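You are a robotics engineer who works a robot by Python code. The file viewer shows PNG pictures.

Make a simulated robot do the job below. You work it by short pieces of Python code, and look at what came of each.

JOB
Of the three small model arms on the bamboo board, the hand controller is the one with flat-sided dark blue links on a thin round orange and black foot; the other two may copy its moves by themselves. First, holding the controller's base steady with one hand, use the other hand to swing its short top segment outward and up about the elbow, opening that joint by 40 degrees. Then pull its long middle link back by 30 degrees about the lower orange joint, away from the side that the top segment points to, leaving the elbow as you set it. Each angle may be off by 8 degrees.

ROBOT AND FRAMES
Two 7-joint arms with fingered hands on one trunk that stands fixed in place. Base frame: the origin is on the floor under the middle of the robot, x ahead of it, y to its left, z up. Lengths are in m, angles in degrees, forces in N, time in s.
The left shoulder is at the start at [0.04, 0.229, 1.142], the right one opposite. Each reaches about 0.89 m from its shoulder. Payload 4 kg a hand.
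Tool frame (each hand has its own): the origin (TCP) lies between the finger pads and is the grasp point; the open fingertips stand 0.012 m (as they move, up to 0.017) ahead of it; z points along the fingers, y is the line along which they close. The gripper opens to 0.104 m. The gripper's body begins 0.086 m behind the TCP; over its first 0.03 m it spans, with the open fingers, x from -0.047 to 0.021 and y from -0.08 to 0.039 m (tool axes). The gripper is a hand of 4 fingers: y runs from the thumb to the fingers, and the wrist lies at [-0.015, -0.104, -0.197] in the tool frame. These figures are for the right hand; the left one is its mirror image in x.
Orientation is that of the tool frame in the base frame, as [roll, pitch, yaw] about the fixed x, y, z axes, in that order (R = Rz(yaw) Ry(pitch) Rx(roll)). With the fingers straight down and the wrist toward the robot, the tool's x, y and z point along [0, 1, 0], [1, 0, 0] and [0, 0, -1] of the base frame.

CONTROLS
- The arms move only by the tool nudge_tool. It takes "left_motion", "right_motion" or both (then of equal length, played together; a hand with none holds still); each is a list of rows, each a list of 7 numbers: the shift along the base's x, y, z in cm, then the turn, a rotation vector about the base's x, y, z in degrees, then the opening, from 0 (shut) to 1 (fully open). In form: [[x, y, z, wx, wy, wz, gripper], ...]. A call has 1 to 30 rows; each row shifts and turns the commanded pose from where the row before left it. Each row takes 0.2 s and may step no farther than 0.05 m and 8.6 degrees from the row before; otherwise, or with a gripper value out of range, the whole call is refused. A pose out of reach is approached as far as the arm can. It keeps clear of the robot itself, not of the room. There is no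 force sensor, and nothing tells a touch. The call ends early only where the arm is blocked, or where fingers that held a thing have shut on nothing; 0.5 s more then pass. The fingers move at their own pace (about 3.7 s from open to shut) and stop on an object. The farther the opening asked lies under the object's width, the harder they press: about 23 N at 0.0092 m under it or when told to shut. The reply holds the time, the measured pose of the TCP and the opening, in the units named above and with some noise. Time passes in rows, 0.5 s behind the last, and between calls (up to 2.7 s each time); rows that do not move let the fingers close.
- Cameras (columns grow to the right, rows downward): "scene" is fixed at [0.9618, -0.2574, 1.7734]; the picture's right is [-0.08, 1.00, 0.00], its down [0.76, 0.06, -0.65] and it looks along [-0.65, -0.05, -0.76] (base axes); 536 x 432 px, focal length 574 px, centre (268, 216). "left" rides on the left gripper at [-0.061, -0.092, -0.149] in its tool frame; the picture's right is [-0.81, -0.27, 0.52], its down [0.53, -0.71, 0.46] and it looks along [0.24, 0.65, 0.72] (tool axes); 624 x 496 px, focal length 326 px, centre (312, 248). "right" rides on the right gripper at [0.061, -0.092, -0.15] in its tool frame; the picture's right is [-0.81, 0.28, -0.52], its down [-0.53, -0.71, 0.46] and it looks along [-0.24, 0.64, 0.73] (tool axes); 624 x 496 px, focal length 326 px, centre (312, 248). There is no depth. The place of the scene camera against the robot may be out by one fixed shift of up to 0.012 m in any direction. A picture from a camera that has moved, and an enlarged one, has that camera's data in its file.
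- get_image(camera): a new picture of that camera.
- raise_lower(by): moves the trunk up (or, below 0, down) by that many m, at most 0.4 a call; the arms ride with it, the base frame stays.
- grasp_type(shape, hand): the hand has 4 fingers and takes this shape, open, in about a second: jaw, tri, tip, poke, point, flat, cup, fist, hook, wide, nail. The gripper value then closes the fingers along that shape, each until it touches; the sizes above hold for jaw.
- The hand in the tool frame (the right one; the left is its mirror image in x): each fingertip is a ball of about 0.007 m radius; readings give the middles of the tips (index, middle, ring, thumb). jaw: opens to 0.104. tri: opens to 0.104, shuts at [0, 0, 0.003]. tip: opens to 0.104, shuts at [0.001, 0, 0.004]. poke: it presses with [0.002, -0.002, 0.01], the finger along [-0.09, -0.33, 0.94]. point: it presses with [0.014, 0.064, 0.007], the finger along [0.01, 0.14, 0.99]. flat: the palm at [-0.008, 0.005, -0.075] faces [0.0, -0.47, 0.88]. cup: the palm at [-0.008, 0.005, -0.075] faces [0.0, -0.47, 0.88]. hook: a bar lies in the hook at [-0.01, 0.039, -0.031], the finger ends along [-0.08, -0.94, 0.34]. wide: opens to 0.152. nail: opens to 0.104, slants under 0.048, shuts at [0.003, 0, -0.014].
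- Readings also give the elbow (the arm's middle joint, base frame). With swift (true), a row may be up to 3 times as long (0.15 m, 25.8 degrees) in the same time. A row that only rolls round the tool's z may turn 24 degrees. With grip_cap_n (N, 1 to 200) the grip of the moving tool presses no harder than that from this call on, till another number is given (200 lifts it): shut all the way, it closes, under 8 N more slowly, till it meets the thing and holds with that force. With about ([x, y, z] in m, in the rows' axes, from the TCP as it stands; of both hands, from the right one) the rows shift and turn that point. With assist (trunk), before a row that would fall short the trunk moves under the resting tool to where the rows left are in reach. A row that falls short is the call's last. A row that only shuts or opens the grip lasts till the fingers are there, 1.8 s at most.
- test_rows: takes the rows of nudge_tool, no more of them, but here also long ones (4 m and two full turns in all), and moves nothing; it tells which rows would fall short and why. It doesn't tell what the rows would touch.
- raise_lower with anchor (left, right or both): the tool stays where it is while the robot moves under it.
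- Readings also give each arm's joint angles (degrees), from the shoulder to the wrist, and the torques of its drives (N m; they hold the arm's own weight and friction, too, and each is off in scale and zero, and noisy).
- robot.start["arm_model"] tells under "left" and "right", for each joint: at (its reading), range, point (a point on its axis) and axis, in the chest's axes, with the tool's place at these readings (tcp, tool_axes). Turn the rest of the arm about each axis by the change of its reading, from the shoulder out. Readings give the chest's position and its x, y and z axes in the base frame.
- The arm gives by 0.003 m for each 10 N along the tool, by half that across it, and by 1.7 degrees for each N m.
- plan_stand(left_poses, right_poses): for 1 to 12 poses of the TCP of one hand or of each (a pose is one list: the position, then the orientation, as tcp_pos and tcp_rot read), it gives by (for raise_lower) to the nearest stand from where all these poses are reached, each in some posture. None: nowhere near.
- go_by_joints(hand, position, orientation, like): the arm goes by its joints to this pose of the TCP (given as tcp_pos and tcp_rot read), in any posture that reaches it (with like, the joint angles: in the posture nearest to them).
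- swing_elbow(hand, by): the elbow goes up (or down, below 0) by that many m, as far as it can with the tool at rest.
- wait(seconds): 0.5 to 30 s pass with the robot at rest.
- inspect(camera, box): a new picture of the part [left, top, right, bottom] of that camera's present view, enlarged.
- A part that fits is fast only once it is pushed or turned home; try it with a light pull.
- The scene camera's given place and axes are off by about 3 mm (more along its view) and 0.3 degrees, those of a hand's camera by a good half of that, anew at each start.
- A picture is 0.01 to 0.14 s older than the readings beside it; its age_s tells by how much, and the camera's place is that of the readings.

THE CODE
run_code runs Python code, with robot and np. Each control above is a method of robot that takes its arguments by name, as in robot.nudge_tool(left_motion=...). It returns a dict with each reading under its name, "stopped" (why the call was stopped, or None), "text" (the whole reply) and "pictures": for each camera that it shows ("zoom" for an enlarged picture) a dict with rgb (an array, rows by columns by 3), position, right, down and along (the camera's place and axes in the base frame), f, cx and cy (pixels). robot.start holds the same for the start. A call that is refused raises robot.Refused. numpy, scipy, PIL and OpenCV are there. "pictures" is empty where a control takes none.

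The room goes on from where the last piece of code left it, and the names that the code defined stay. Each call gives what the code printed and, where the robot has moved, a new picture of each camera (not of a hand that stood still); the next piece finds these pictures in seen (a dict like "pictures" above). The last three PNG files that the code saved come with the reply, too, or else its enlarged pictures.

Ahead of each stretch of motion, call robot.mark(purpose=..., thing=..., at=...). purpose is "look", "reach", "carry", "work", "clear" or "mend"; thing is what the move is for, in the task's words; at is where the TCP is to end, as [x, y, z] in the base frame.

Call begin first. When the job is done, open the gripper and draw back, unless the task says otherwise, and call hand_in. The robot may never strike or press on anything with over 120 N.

Request:
begin()

```text
The code runs in /workdir/runs/start0.
time_s: 0.0
left_tcp_pos: [0.5454, -0.0416, 1.311]
left_tcp_rot: [-180.0, 0.0, 90.1]
left_opening: 0.1037
left_shape: jaw
left_fingertips: [[-0.0058, 0.0579, 0.0035], [0.0111, 0.0586, 0.0038], [0.0275, 0.06, 0.0001], [0.0008, -0.0593, 0.0023]]
left_joint angles: [120.7, 2.4, -65.5, 65.1, 72.6, -108.5, 58.3]
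left_joint torques: [17.71, 2.75, 6.13, -2.0, -0.61, 0.63, 0.17]
left_elbow: [0.3283, 0.2157, 1.3284]
right_tcp_pos: [0.2569, -0.3752, 1.3889]
right_tcp_rot: [180.0, 0.1, 90.0]
right_opening: 0.1039
right_shape: jaw
right_fingertips: [[0.0056, 0.0579, 0.0028], [-0.01, 0.0585, 0.0041], [-0.0286, 0.06, -0.0007], [0.0004, -0.0593, 0.0024]]
right_joint angles: [28.3, 126.4, 32.7, 97.2, -50.9, 102.5, -154.6]
right_joint torques: [-0.19, 10.3, 3.61, -4.14, -0.23, -0.54, 0.15]
right_elbow: [-0.0398, -0.4938, 1.3443]
trunk travel left (down, up): [-0.348, 0.159]
chest position: [0.0162, -0.0006, 1.142]
chest axes: [[0.9999, -0.0002, -0.0133], [0.0002, 1.0, 0.0], [0.0133, 0.0, 0.9999]]
at 0 s; pictures: scene, right, left
```

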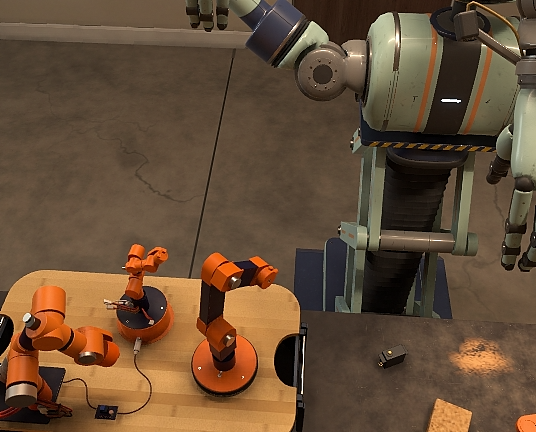

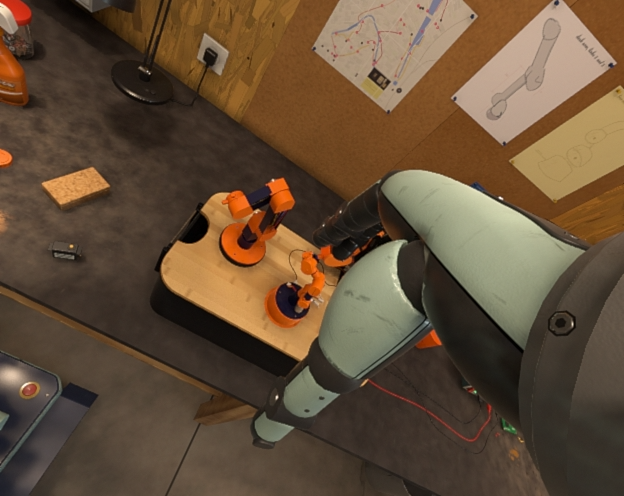

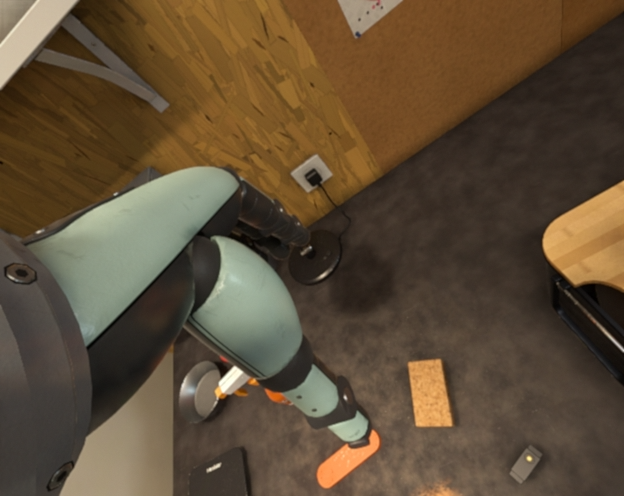

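```python
import json
from PIL import Image
print({k:v for k,v in robot.start.items() if k not in('pictures','text')})
for c,p in robot.start['pictures'].items():
    print(c,{k:v for k,v in p.items() if k!='rgb'})
z1=robot.inspect(camera='scene',box=[170,240,310,410])
z2=robot.inspect(camera='right',box=[200,165,320,275])
z3=robot.inspect(camera='scene',box=[0,220,310,432])
for z in (z1,z2,z3):
    p=z['pictures']['zoom'];print(p['rgb'].shape,{k:v for k,v in p.items() if k!='rgb'})
```

```text
{'stopped': None, 'time_s': 0.0, 'left_tcp_pos': [0.5454, -0.0416, 1.311], 'left_tcp_rot': [-180.0, 0.0, 90.1], 'left_opening': 0.1037, 'left_shape': 'jaw', 'left_fingertips': [[-0.0058, 0.0579, 0.0035], [0.0111, 0.0586, 0.0038], [0.0275, 0.06, 0.0001], [0.0008, -0.0593, 0.0023]], 'left_joint angles': [120.7, 2.4, -65.5, 65.1, 72.6, -108.5, 58.3], 'left_joint torques': [17.71, 2.75, 6.13, -2.0, -0.61, 0.63, 0.17], 'left_elbow': [0.3283, 0.2157, 1.3284], 'right_tcp_pos': [0.2569, -0.3752, 1.3889], 'right_tcp_rot': [180.0, 0.1, 90.0], 'right_opening': 0.1039, 'right_shape': 'jaw', 'right_fingertips': [[0.0056, 0.0579, 0.0028], [-0.01, 0.0585, 0.0041], [-0.0286, 0.06, -0.0007], [0.0004, -0.0593, 0.0024]], 'right_joint angles': [28.3, 126.4, 32.7, 97.2, -50.9, 102.5, -154.6], 'right_joint torques': [-0.19, 10.3, 3.61, -4.14, -0.23, -0.54, 0.15], 'right_elbow': [-0.0398, -0.4938, 1.3443], 'trunk travel left (down, up)': [-0.348, 0.159], 'chest position': [0.0162, -0.0006, 1.142], 'chest axes': [[0.9999, -0.0002, -0.0133], [0.0002, 1.0, 0.0], [0.0133, 0.0, 0.9999]], 'arm_model': {'left': {'at': [120.7, 2.43, -65.52, 65.06, 72.56, -108.55, 58.31], 'range': [[-66.0, 170.0], [-23.0, 147.0], [-147.0, 147.0], [2.0, 144.0], [-164.0, 164.0], [-115.0, 115.0], [-172.0, 172.0]], 'point': [[0.0248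, 0.158, 0.0007], [0.0248, 0.2289, 0.0007], [0.1129, 0.2333, 0.0546], [0.3128, 0.2159, 0.1917], [0.3582, 0.1473, 0.2577], [0.3996, -0.0258, 0.3776], [0.4339, -0.0257, 0.3346]], 'axis': [[0.0, -1.0, 0.0], [-0.522, 0.0, 0.853], [-0.8522, -0.0423, -0.5215], [0.49, -0.4141, -0.7671], [-0.193, 0.8066, -0.5587], [-0.6641, -0.5266, -0.5308], [-0.6234, -0.002, 0.7819]], 'slides': [False, False, False, False, False, False, False], 'tcp': [0.5094, -0.0404, 0.1832], 'tool_axes': [[-0.0024, 1.0, 0.0006], [0.9996, 0.0024, 0.0273], [0.0273, 0.0007, -0.9996]]}, 'right': {'at': [28.28, 126.39, 32.74, 97.15, -50.86, 102.53, -154.64], 'range': [[-66.0, 170.0], [-23.0, 147.0], [-147.0, 147.0], [2.0, 144.0], [-164.0, 164.0], [-115.0, 115.0], [-172.0, 172.0]], 'point': [[0.0248, -0.1579, 0.0007], [0.0248, -0.2289, 0.0007], [-0.005, -0.3121, 0.0543], [-0.0585, -0.4964, 0.2034], [-0.0091, -0.4773, 0.2945], [0.1101, -0.3875, 0.4486], [0.1443, -0.3875, 0.4056]], 'axis': [[0.0, -1.0, 0.0], [-0.8742, 0.0, -0.4855], [-0.288, -0.805, 0.5186], [-0.8016, 0.499, 0.3294], [0.5558, 0.4186, 0.7183], [-0.3349, 0.9035, -0.2674], [0.6222, -0.001, -0.7829]], 'slides': [False, False, False, False, False, False, False], 'tcp': [0.2196, -0.3727, 0.2541], 'tool_axes': [[0.0004, 1.0, -0.001], [0.9997, -0.0004, 0.0258], [0.0258, -0.001, -0.9997]]}}}
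scene {'position': array([ 0.9618, -0.2574,  1.7734]), 'right': array([-0.0838,  0.9965,  0.    ]), 'down': array([ 0.7565,  0.0636, -0.6509]), 'along': array([-0.6486, -0.0545, -0.7592]), 'f': 574.2, 'cx': 268.0, 'cy': 216.0, 'age_s': 0.088}
right {'position': array([ 0.1662, -0.3103,  1.5396]), 'right': array([ 0.2755, -0.8101,  0.5175]), 'down': array([-0.7138, -0.5329, -0.4545]), 'along': array([ 0.6439, -0.2442, -0.7251]), 'f': 325.6, 'cx': 312.0, 'cy': 248.0, 'age_s': 0.028}
left {'position': array([ 0.4526, -0.1028,  1.459 ]), 'right': array([-0.2734, -0.8107, -0.5177]), 'down': array([-0.7137,  0.5318, -0.4559]), 'along': array([ 0.6448,  0.2448, -0.7241]), 'f': 325.6, 'cx': 312.0, 'cy': 248.0, 'age_s': 0.027}
(432, 536, 3) {'position': array([ 0.9618, -0.2574,  1.7734]), 'right': array([-0.0838,  0.9965,  0.    ]), 'down': array([ 0.7565,  0.0636, -0.6509]), 'along': array([-0.6486, -0.0545, -0.7592]), 'f': 1459.2, 'cx': 339.2, 'cy': -61.0, 'age_s': 0.088}
(496, 624, 3) {'position': array([ 0.1662, -0.3103,  1.5396]), 'right': array([ 0.2755, -0.8101,  0.5175]), 'down': array([-0.7138, -0.5329, -0.4545]), 'along': array([ 0.6439, -0.2442, -0.7251]), 'f': 1468.2, 'cx': 546.5, 'cy': 374.3, 'age_s': 0.028}
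(432, 536, 3) {'position': array([ 0.9618, -0.2574,  1.7734]), 'right': array([-0.0838,  0.9965,  0.    ]), 'down': array([ 0.7565,  0.0636, -0.6509]), 'along': array([-0.6486, -0.0545, -0.7592]), 'f': 992.9, 'cx': 463.4, 'cy': 58.5, 'age_s': 0.088}
at 0 s; pictures: 002_zoom.png, 003_zoom.png, 004_zoom.png
```

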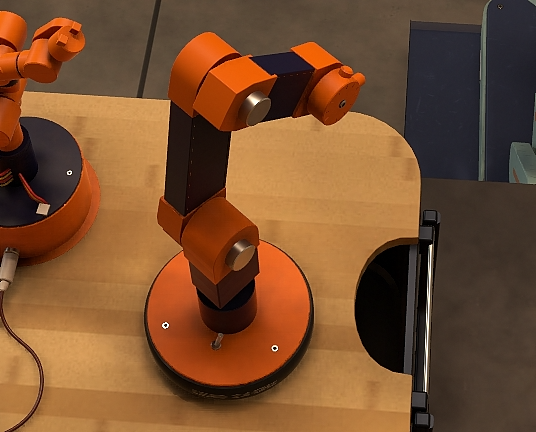

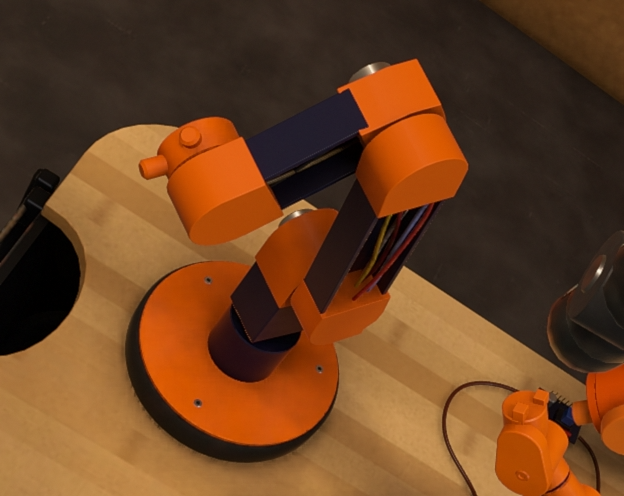

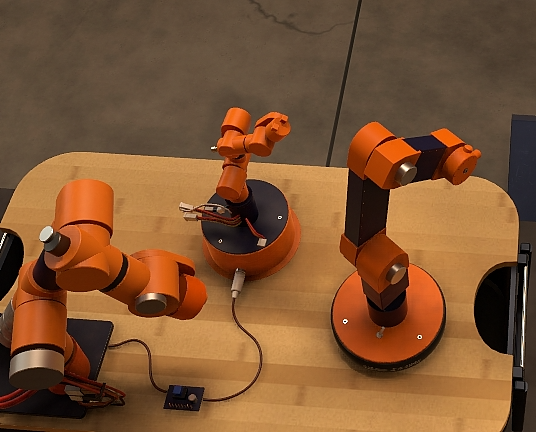

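```python
import cv2
def Z(cam,box):
    return robot.inspect(camera=cam,box=box)['pictures']['zoom']
def ray(p,u,v):
    d=np.array(p['along'])+np.array(p['right'])*(u-p['cx'])/p['f']+np.array(p['down'])*(v-p['cy'])/p['f']
    return np.array(p['position']),d/np.linalg.norm(d)
def proj(p,X):
    X=np.atleast_2d(X)-np.array(p['position'])
    z=X@np.array(p['along'])
    return np.stack([p['cx']+p['f']*(X@np.array(p['right']))/z,p['cy']+p['f']*(X@np.array(p['down']))/z],1)
def tri(*obs):
    A=np.zeros((3,3));b=np.zeros(3)
    rs=[ray(*o) for o in obs]
    for o,d in rs:
        M=np.eye(3)-np.outer(d,d);A+=M;b+=M@o
    X=np.linalg.solve(A,b)
    return X,[round(float(np.linalg.norm(np.cross(X-o,d))),4) for o,d in rs]
def onz(p,u,v,z):
    o,d=ray(p,u,v);return o+d*(z-o[2])/d[2]
def show(p,name,s=2,grid=50,pts=None):
    im=cv2.resize(np.ascontiguousarray(p['rgb']),None,fx=s,fy=s,interpolation=cv2.INTER_CUBIC)
    h,w=p['rgb'].shape[:2]
    if grid:
        for x in range(0,w,grid):
            cv2.line(im,(x*s,0),(x*s,8),(255,255,255),1);cv2.putText(im,str(x),(x*s+2,20),0,0.4,(255,255,255),1)
        for y in range(0,h,grid):
            cv2.line(im,(0,y*s),(8,y*s),(255,255,255),1);cv2.putText(im,str(y),(10,y*s+4),0,0.4,(255,255,255),1)
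        for x in range(0,w,grid):
            for y in range(0,h,grid):
                cv2.circle(im,(x*s,y*s),1,(0,255,255),-1)
    if pts is not None:
        for q in proj(p,pts):
            cv2.circle(im,(int(q[0]*s),int(q[1]*s)),1,(0,255,0),-1)
    Image.fromarray(im).save(name)
sA=Z('scene',[194,242,284,314]); sB=Z('scene',[182,324,272,400]); rA=Z('right',[205,172,321,272])
show(sA,'a.png');show(sB,'b.png');show(rA,'c.png')
```

```text
at 0 s; pictures: a.png, b.png, c.png
```

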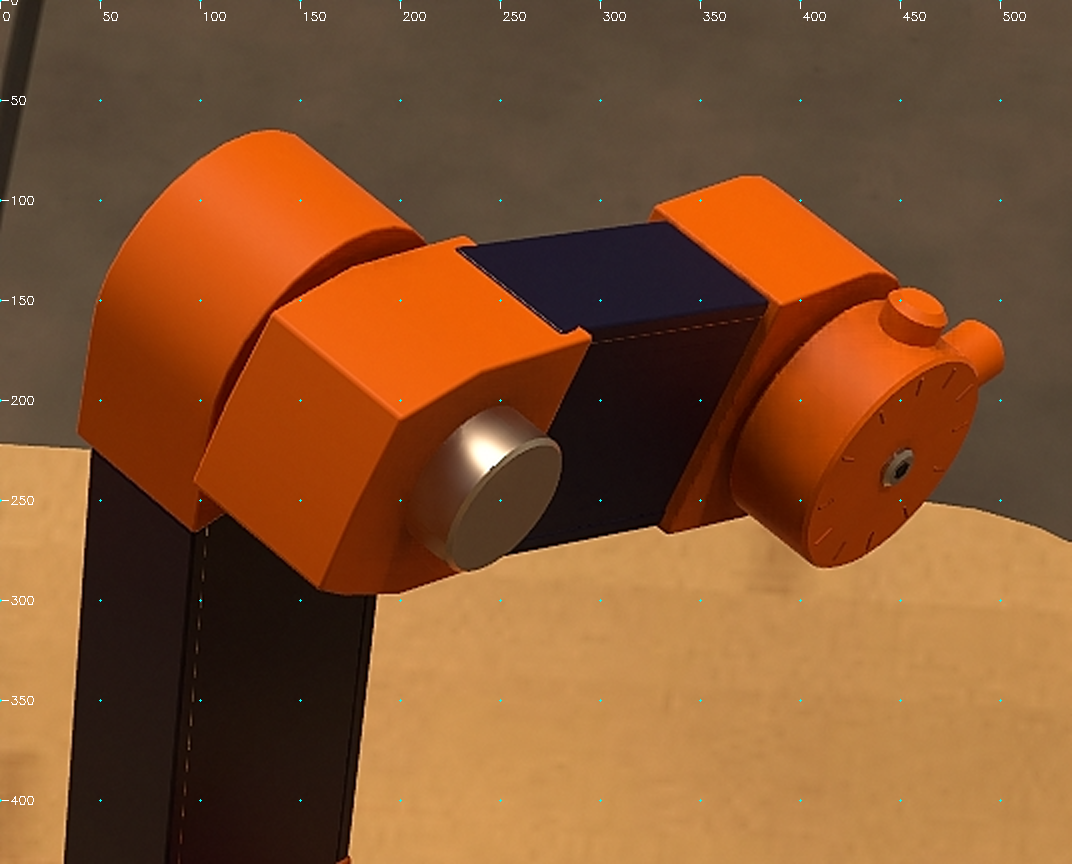

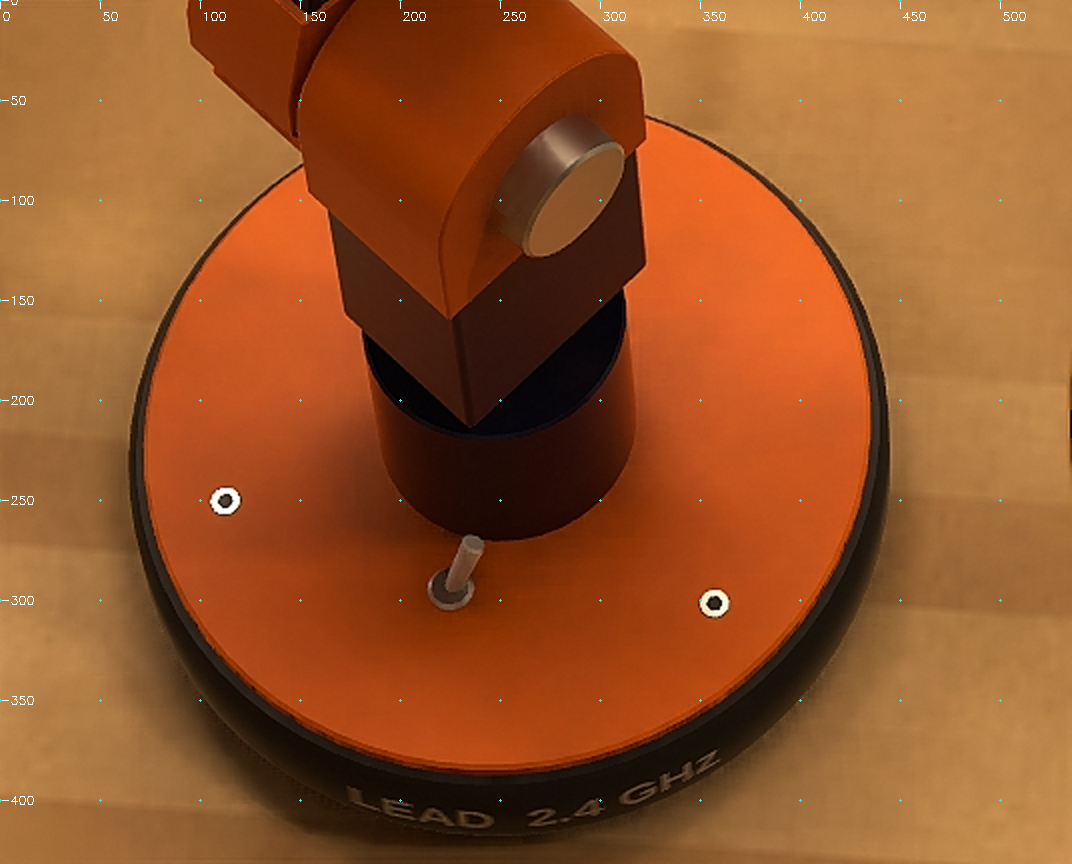

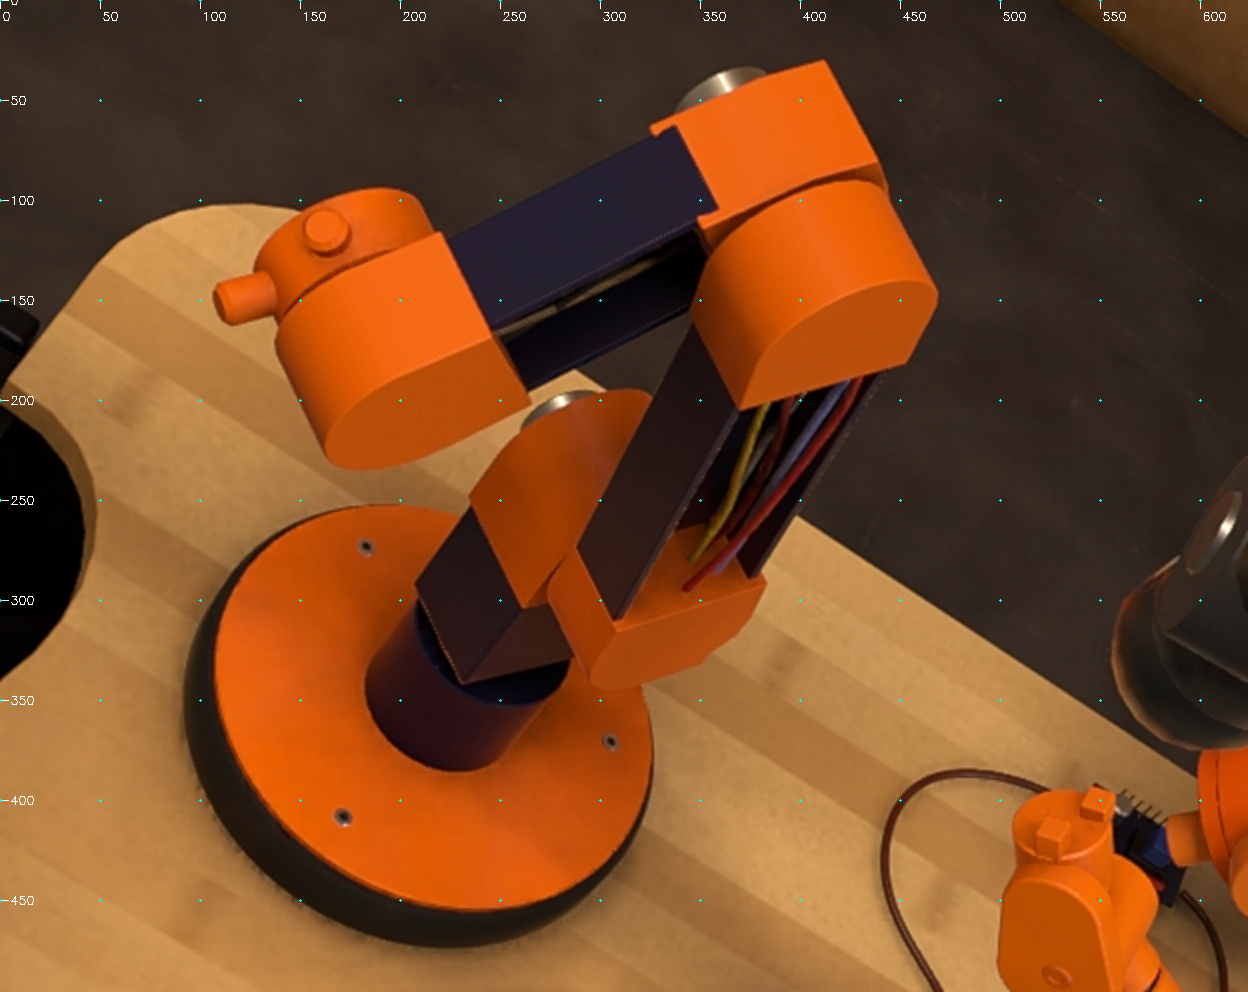

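```python
np.set_printoptions(precision=4,suppress=True,linewidth=150)
C={'knob':((sA,458,155),(rA,163,114)),
'top_e_noncap':((sA,228.5,124),(rA,359,104)),
'top_e_cap':((sA,281,166),(rA,337,63)),
'top_w_noncap':((sA,334,111),(rA,247,164)),
'top_w_cap':((sA,384,151),(rA,224,120)),
'box_back_cap':((sA,200,209),(rA,412,30)),
'box_back_noncap':((sA,136,156),(rA,439,80)),
'box_front_cap':((sA,295,167),(rA,325,63)),
'wbox_back_noncap':((sA,327,104),(rA,248,169)),
'wbox_back_cap':((sA,389,152),(rA,221,116)),
'screw1':((sB,112.5,250),(rA,305,370.5)),
'screw2':((sB,357,301.5),(rA,183,273)),
}
P={}
for k,o in C.items():
    P[k],e=tri(*o);print(k,P[k],e)
sC=Z('scene',[170,280,260,352]); show(sC,'a.png')
rB=Z('right',[140,150,400,400]); show(rB,'b.png')
lB=Z('left',[480,160,624,400]); show(lB,'c.png')
```

```text
knob [ 0.5168 -0.2907  1.1468] [0.0002, 0.0002]
top_e_noncap [ 0.5362 -0.3386  1.1797] [0.0001, 0.0001]
top_e_cap [ 0.546  -0.3262  1.1796] [0.0, 0.0]
top_w_noncap [ 0.5122 -0.3196  1.154 ] [0.0005, 0.0005]
top_w_cap [ 0.5223 -0.3069  1.1541] [0.0, 0.0]
box_back_cap [ 0.5662 -0.3403  1.1911] [0.0, 0.0]
box_back_noncap [ 0.5541 -0.3554  1.1911] [0.0001, 0.0001]
box_front_cap [ 0.5448 -0.3233  1.1778] [0.0002, 0.0002]
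wbox_back_noncap [ 0.5106 -0.321   1.1542] [0.0001, 0.0001]
wbox_back_cap [ 0.5227 -0.3056  1.1545] [0.0001, 0.0001]
screw1 [ 0.5878 -0.3912  0.9788] [0.0005, 0.0005]
screw2 [ 0.5969 -0.3259  0.9792] [0.0004, 0.0004]
at 0 s; pictures: a.png, b.png, c.png
```

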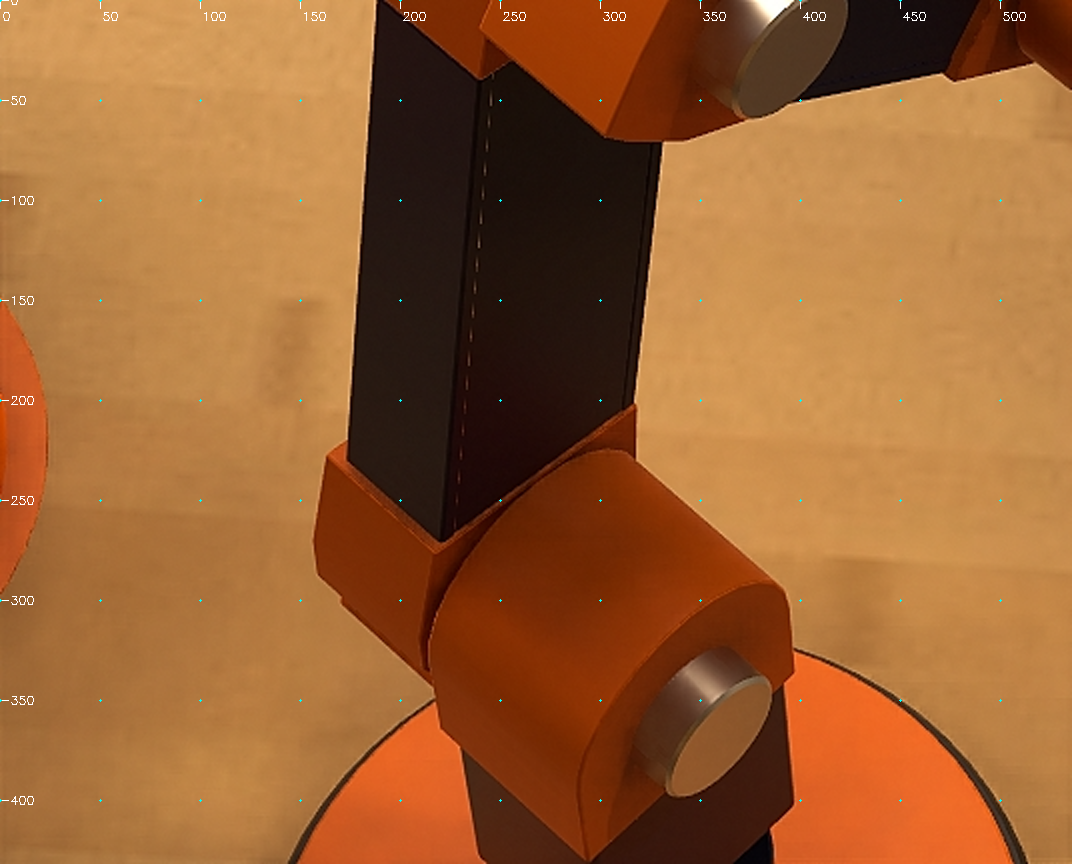

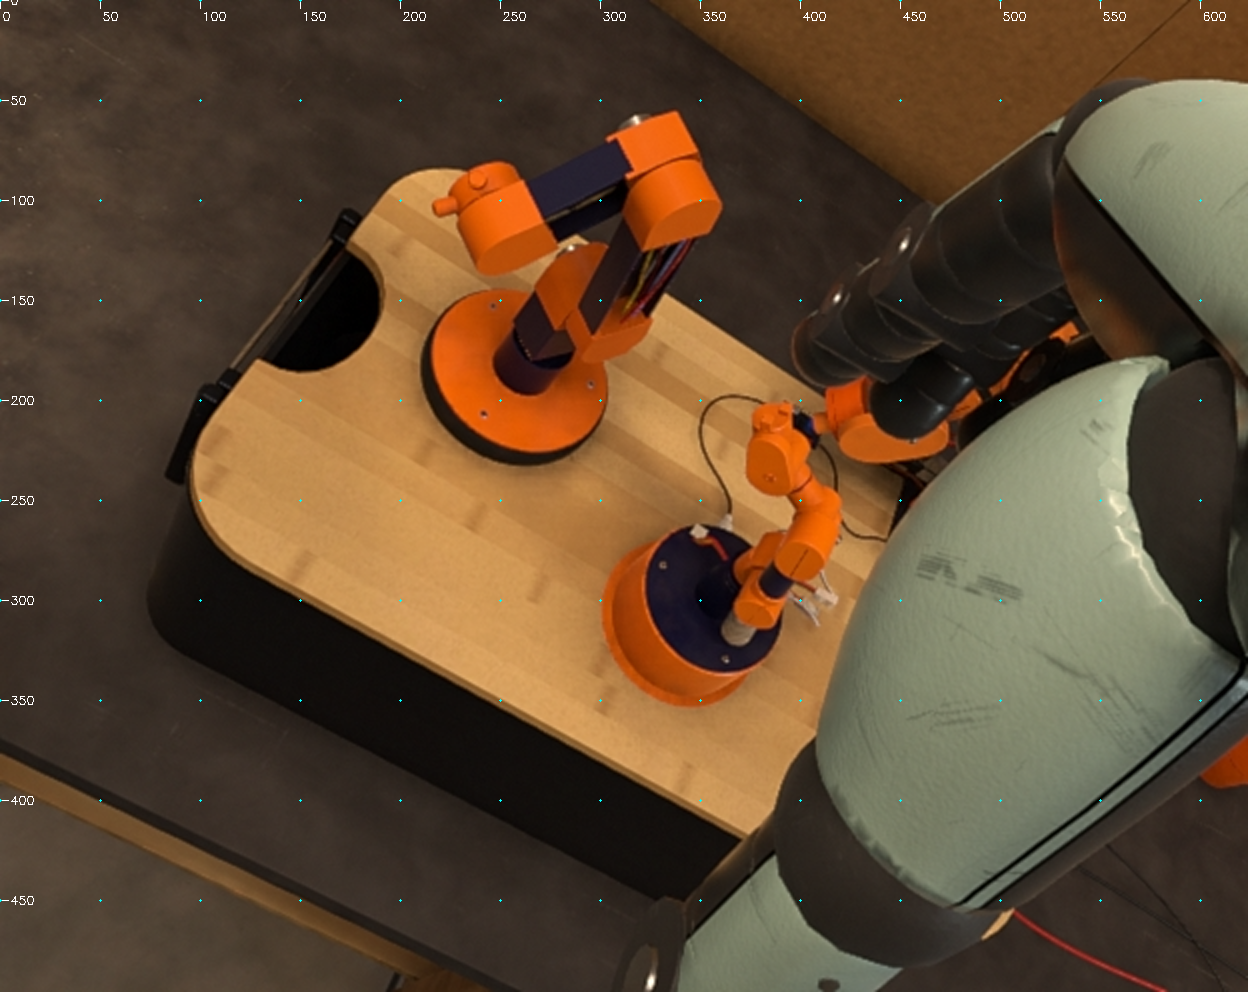

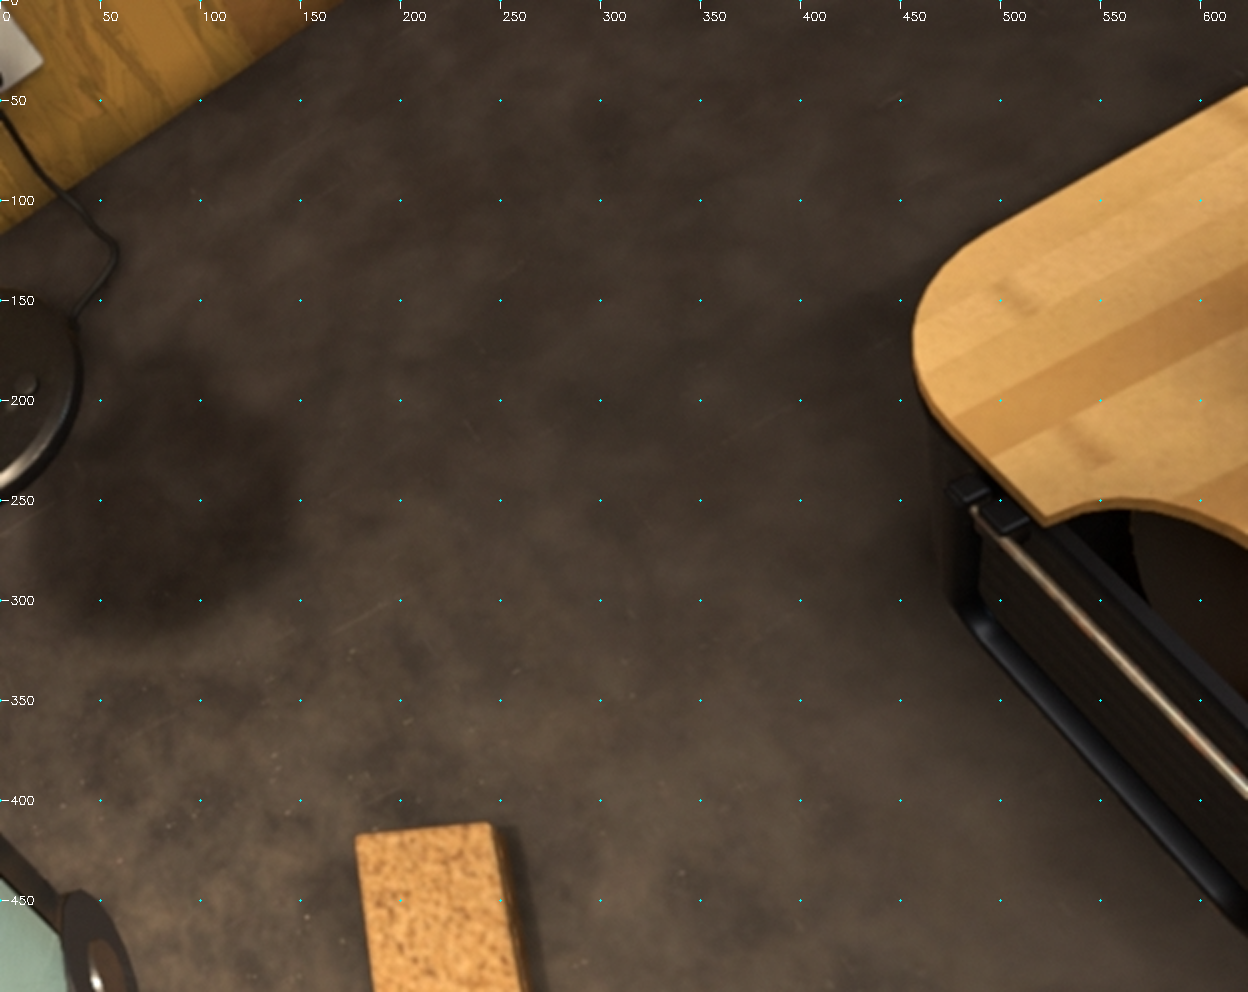

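```python
C2={'mid_bot_back_noncap':((sC,174,229),(rA,379,288)),
'mid_bot_front_cap':((sC,316,205),(rA,288,274)),
'ehouse_back_noncap':((sA,39,216),(rA,453,181)),
'shouse_front_cap':((sB,323,70),(rA,234,248)),
'box_bot_front_cap':((sB,323,132),(rA,207,291)),
'lowblock_back_noncap':((sC,163,228),(rA,383,291)),
}
for k,o in C2.items():
    P[k],e=tri(*o);print(k,P[k],e)
def fitc(pts):
    pts=np.array(pts)[:,:2]
    A=np.c_[2*pts,np.ones(len(pts))];s=np.linalg.lstsq(A,(pts**2).sum(1),rcond=None)[0]
    r=np.sqrt(s[2]+s[0]**2+s[1]**2);return s[:2],r,np.std(np.linalg.norm(pts-s[:2],axis=1))
for z in (0.977,0.979):
    print(fitc([onz(sB,u,v,z) for u,v in [(72,230),(100,140),(150,86),(325,62),(400,120),(436,210),(400,310),(340,362),(250,386),(150,358),(100,312)]]))
    print(fitc([onz(rA,u,v,z) for u,v in [(107,330),(125,280),(185,253),(326,375),(300,432),(240,456),(175,435),(130,390)]]))
a=np.array([0.622,0.783,0]);a/=np.linalg.norm(a);f=np.array([-a[1],a[0],0]);up=np.array([0,0,1.])
c0,r0,_=fitc([onz(sB,u,v,0.9785) for u,v in [(72,230),(100,140),(150,86),(325,62),(400,120),(436,210),(400,310),(340,362),(250,386),(150,358),(100,312)]])
O=np.array([*c0,0])
L=lambda X:np.array([(X-O)@f,(X-O)@a,X[2]])
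W=lambda q:O+q[0]*f+q[1]*a+q[2]*up
for k in P:print(k,L(P[k]))
def ona(p,u,v,av):
    o,d=ray(p,u,v);return o+d*(av-(o-O)@a)/(d@a)
for av in (0.012,0.015,0.018,0.021,0.024,0.028):
    print(av,'elbow cap',L(ona(sA,252,252,av)),'sh cap',L(ona(sB,286.5,99,av)),'wrist',L(ona(sA,449,234,av)))
print('switch',L(onz(sB,225,294,0.979)),onz(sB,225,294,0.979))
```

```text
mid_bot_back_noncap [ 0.5627 -0.3866  1.0804] [0.0005, 0.0005]
mid_bot_front_cap [ 0.5498 -0.3554  1.0739] [0.0003, 0.0003]
ehouse_back_noncap [ 0.5504 -0.3792  1.161 ] [0.0002, 0.0002]
shouse_front_cap [ 0.5681 -0.3352  1.0472] [0.0003, 0.0003]
box_bot_front_cap [ 0.5682 -0.3366  1.0149] [0.0004, 0.0004]
lowblock_back_noncap [ 0.5626 -0.3889  1.0803] [0.0001, 0.0001]
(array([ 0.5734, -0.3555]), np.float64(0.047567973770815286), np.float64(0.0003803355082580712))
(array([ 0.5748, -0.3566]), np.float64(0.04818411044856223), np.float64(0.0006944698763435882))
(array([ 0.5744, -0.3553]), np.float64(0.047448516277674616), np.float64(0.00037938037137142614))
(array([ 0.5734, -0.3564]), np.float64(0.048012819618673326), np.float64(0.00069200108901214))
knob [0.0851 0.0149 1.1468]
top_e_noncap [ 0.0401 -0.0105  1.1797]
top_e_cap [0.0401 0.0053 1.1796]
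top_w_noncap [ 0.0707 -0.0106  1.154 ]
top_w_cap [0.0707 0.0056 1.1541]
box_back_cap [0.0156 0.0068 1.1911]
box_back_noncap [ 0.0157 -0.0126  1.1911]
box_front_cap [0.0429 0.0068 1.1778]
wbox_back_noncap [ 0.0711 -0.0127  1.1542]
wbox_back_cap [0.0712 0.0069 1.1545]
screw1 [-0.033  -0.0196  0.9788]
screw2 [0.0006 0.0372 0.9792]
mid_bot_back_noncap [-0.0105 -0.0317  1.0804]
mid_bot_front_cap [ 0.019  -0.0153  1.0739]
ehouse_back_noncap [ 0.0037 -0.0335  1.161 ]
shouse_front_cap [0.0173 0.0119 1.0472]
box_bot_front_cap [0.0163 0.011  1.0149]
lowblock_back_noncap [-0.0118 -0.0335  1.0803]
0.012 elbow cap [0.0243 0.012  1.1712] sh cap [0.0051 0.012  1.0487] wrist [0.0851 0.012  1.1126]
0.015 elbow cap [0.0217 0.015  1.1771] sh cap [0.0027 0.015  1.0558] wrist [0.0819 0.015  1.1191]
0.018 elbow cap [0.019 0.018 1.183] sh cap [0.0003 0.018  1.063 ] wrist [0.0786 0.018  1.1256]
0.021 elbow cap [0.0164 0.021  1.1889] sh cap [-0.0022  0.021   1.0701] wrist [0.0754 0.021  1.1321]
0.024 elbow cap [0.0138 0.024  1.1948] sh cap [-0.0046  0.024   1.0772] wrist [0.0722 0.024  1.1386]
0.028 elbow cap [0.0103 0.028  1.2027] sh cap [-0.0078  0.028   1.0867] wrist [0.0679 0.028  1.1472]
switch [-0.0211  0.0111  0.979 ] [ 0.5976 -0.3597  0.979 ]
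at 0 s; pictures: none, as the robot has not moved
```

```python
sH=Z('scene',[380,0,536,280]); show(sH,'a.png')
sF=Z('scene',[90,235,210,350]); show(sF,'b.png')
rF=Z('right',[245,232,365,335]); show(rF,'c.png')
```

```text
at 0 s; pictures: a.png, b.png, c.png
```

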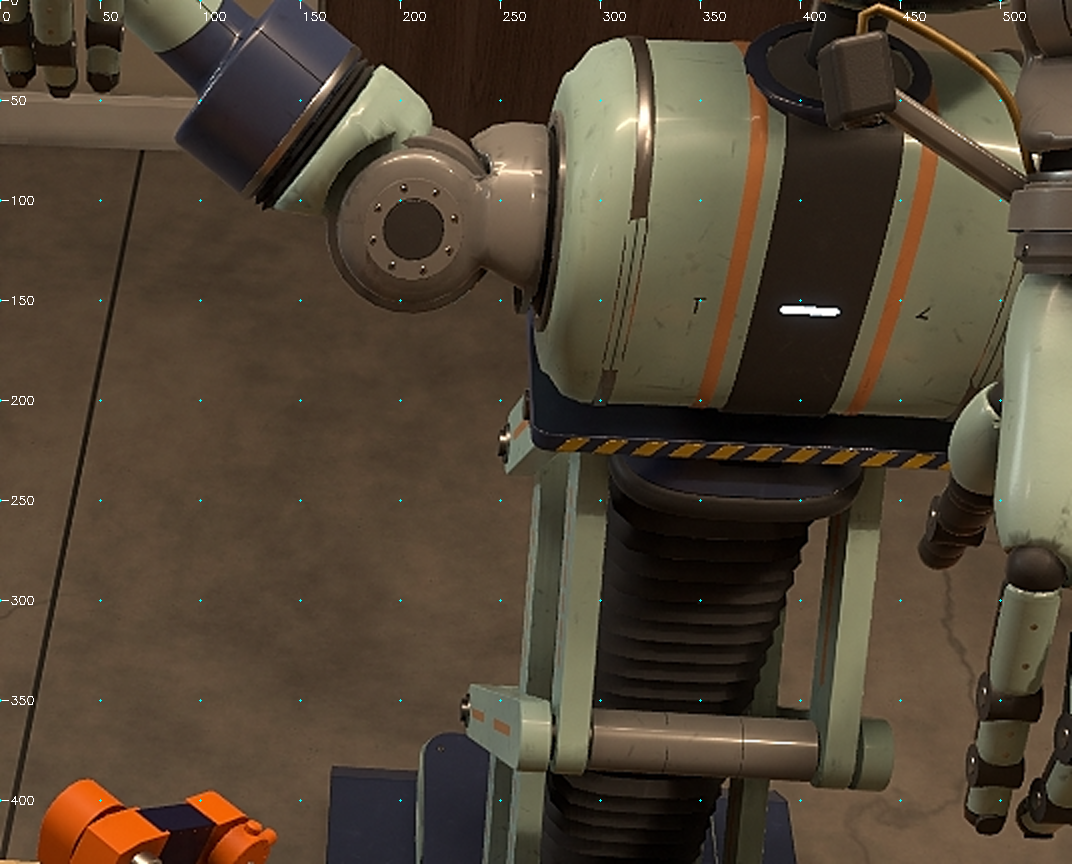

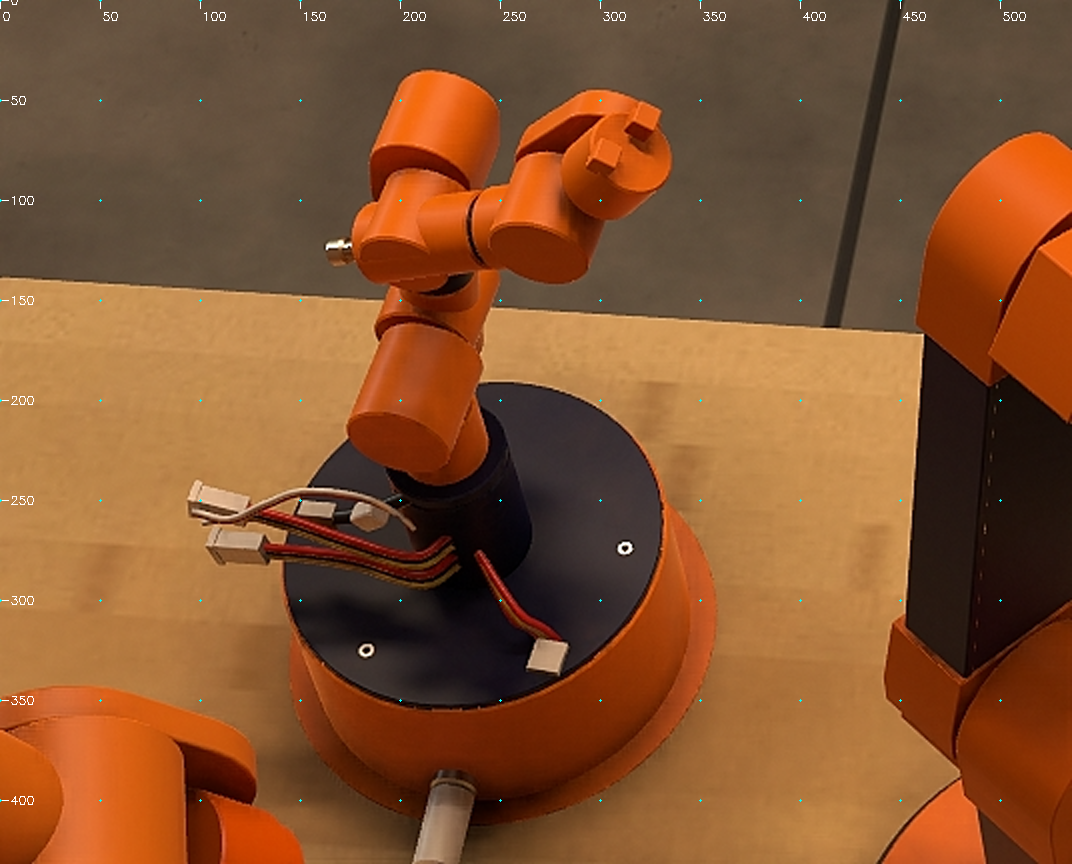

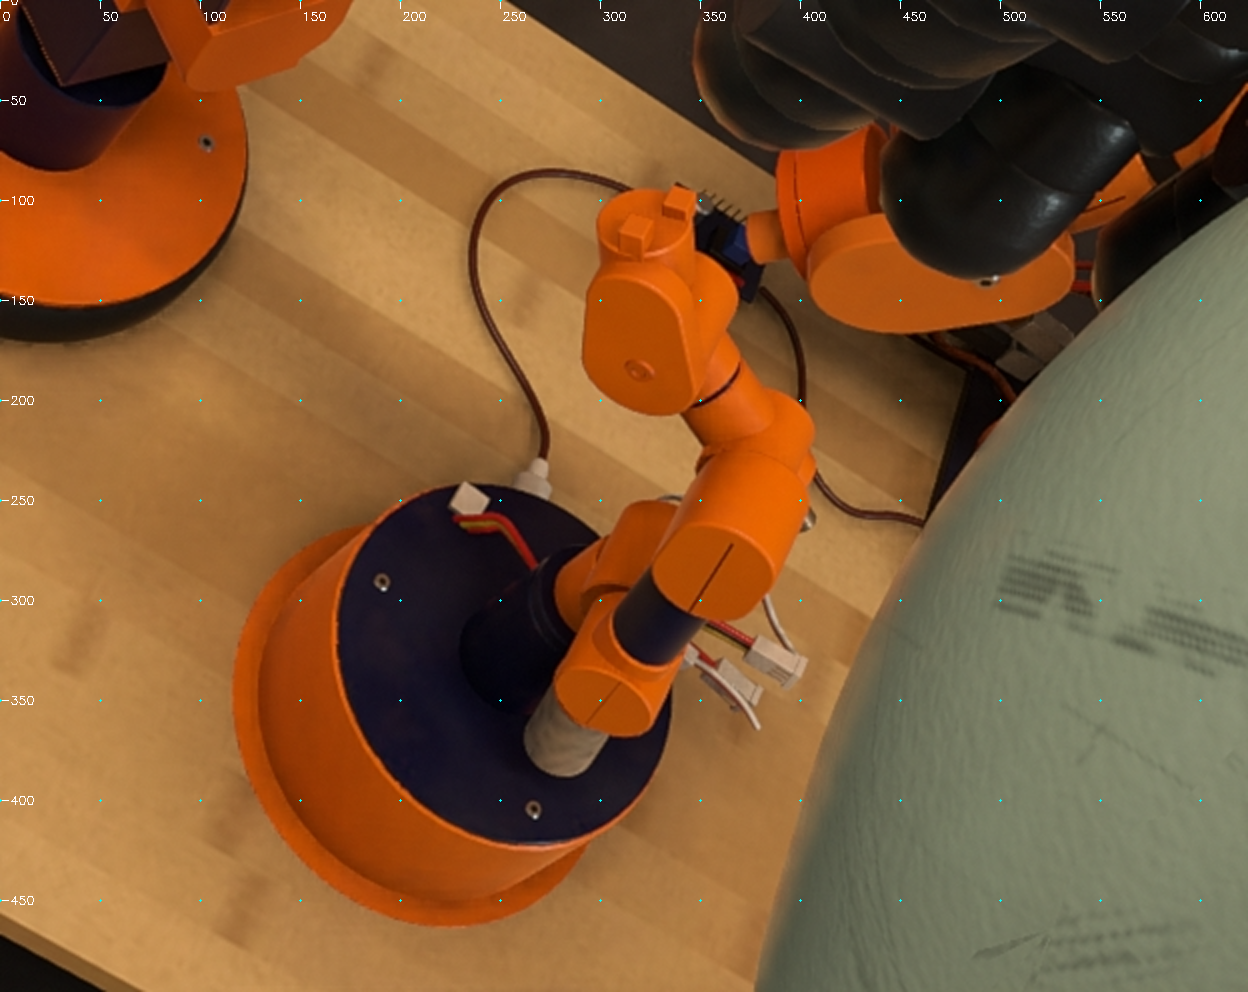

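```python
from scipy.spatial.transform import Rotation as Rot
S0=robot.start['pictures']['scene'];R0=robot.start['pictures']['right'];L0=robot.start['pictures']['left']
z1p=z1['pictures']['zoom'];z3p=z3['pictures']['zoom']
C3={'f_tip1':((sF,322,58),(rF,318,114)),'f_tip2':((sF,302,76),(rF,340,98)),'f_screw':((sF,312.5,274),(rF,191,290.5)),'f_conn':((sF,274,327),(rF,235,249)),
'f_knob':((sF,166,126),(rF,404,260)),
'knot':((sF,434,270),(rF,40,322)),
'notch_far':((z1p,411,374),(rB,174,125)),'notch_near':((z1p,418,238),(rB,128,179)),
'notch_far_l':((lB,522,257),(rB,174,125)),'notch_far_ls':((lB,522,257),(z1p,411,374)),
'pcb':((z3p,177,391),(rF,366,119)),
}
for k,o in C3.items():
    P[k],e=tri(*o);print(k,P[k],L(P[k]),e)
def Rm(rpy):return Rot.from_euler('xyz',rpy,degrees=True).as_matrix()
def rpy(R):return Rot.from_matrix(R).as_euler('xyz',degrees=True)
st=robot.start
def tips(st,h):return np.array(st[h+'_tcp_pos'])+np.array(st[h+'_fingertips'])@Rm(st[h+'_tcp_rot']).T
sT=Z('scene',[450,150,536,280]); show(sT,'a.png',pts=tips(st,'left'))
sT2=Z('scene',[170,0,260,60]); show(sT2,'b.png',pts=tips(st,'right'))
sG=Z('scene',[0,270,160,432]); show(sG,'c.png')
print(proj(sH,L0['position']))
```

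```text
f_tip1 [ 0.4974 -0.4394  1.143 ] [ 0.0078 -0.1136  1.143 ] [0.0, 0.0]
f_tip2 [ 0.5074 -0.4443  1.1448] [-0.0031 -0.1112  1.1448] [0.0002, 0.0002]
f_screw [ 0.5019 -0.463   0.9979] [-0.0104 -0.1293  0.9979] [0.0003, 0.0003]
f_conn [ 0.5292 -0.4731  1.0001] [-0.038  -0.1202  1.0001] [0.0004, 0.0004]
f_knob [ 0.4998 -0.5066  1.0959] [-0.0359 -0.1647  1.0959] [0.0004, 0.0004]
knot [ 0.4743 -0.4196  0.9621] [ 0.0382 -0.1124  0.9621] [0.0002, 0.0002]
notch_far [ 0.5951 -0.247   0.9549] [0.051  0.0978 0.9549] [0.0012, 0.0012]
notch_near [ 0.5077 -0.2458  0.9598] [0.1201 0.0444 0.9598] [0.0003, 0.0003]
notch_far_l [ 0.5971 -0.2494  0.9544] [0.0479 0.0972 0.9544] [0.0018, 0.0018]
notch_far_ls [ 0.597  -0.2473  0.961 ] [0.0493 0.0988 0.961 ] [0.0016, 0.0016]
pcb [ 0.6566 -0.5207  0.9695] [-0.1674 -0.0782  0.9695] [0.0005, 0.0005]
[[433.4583  63.4313]]
at 0 s; pictures: a.png, b.png, c.png
```

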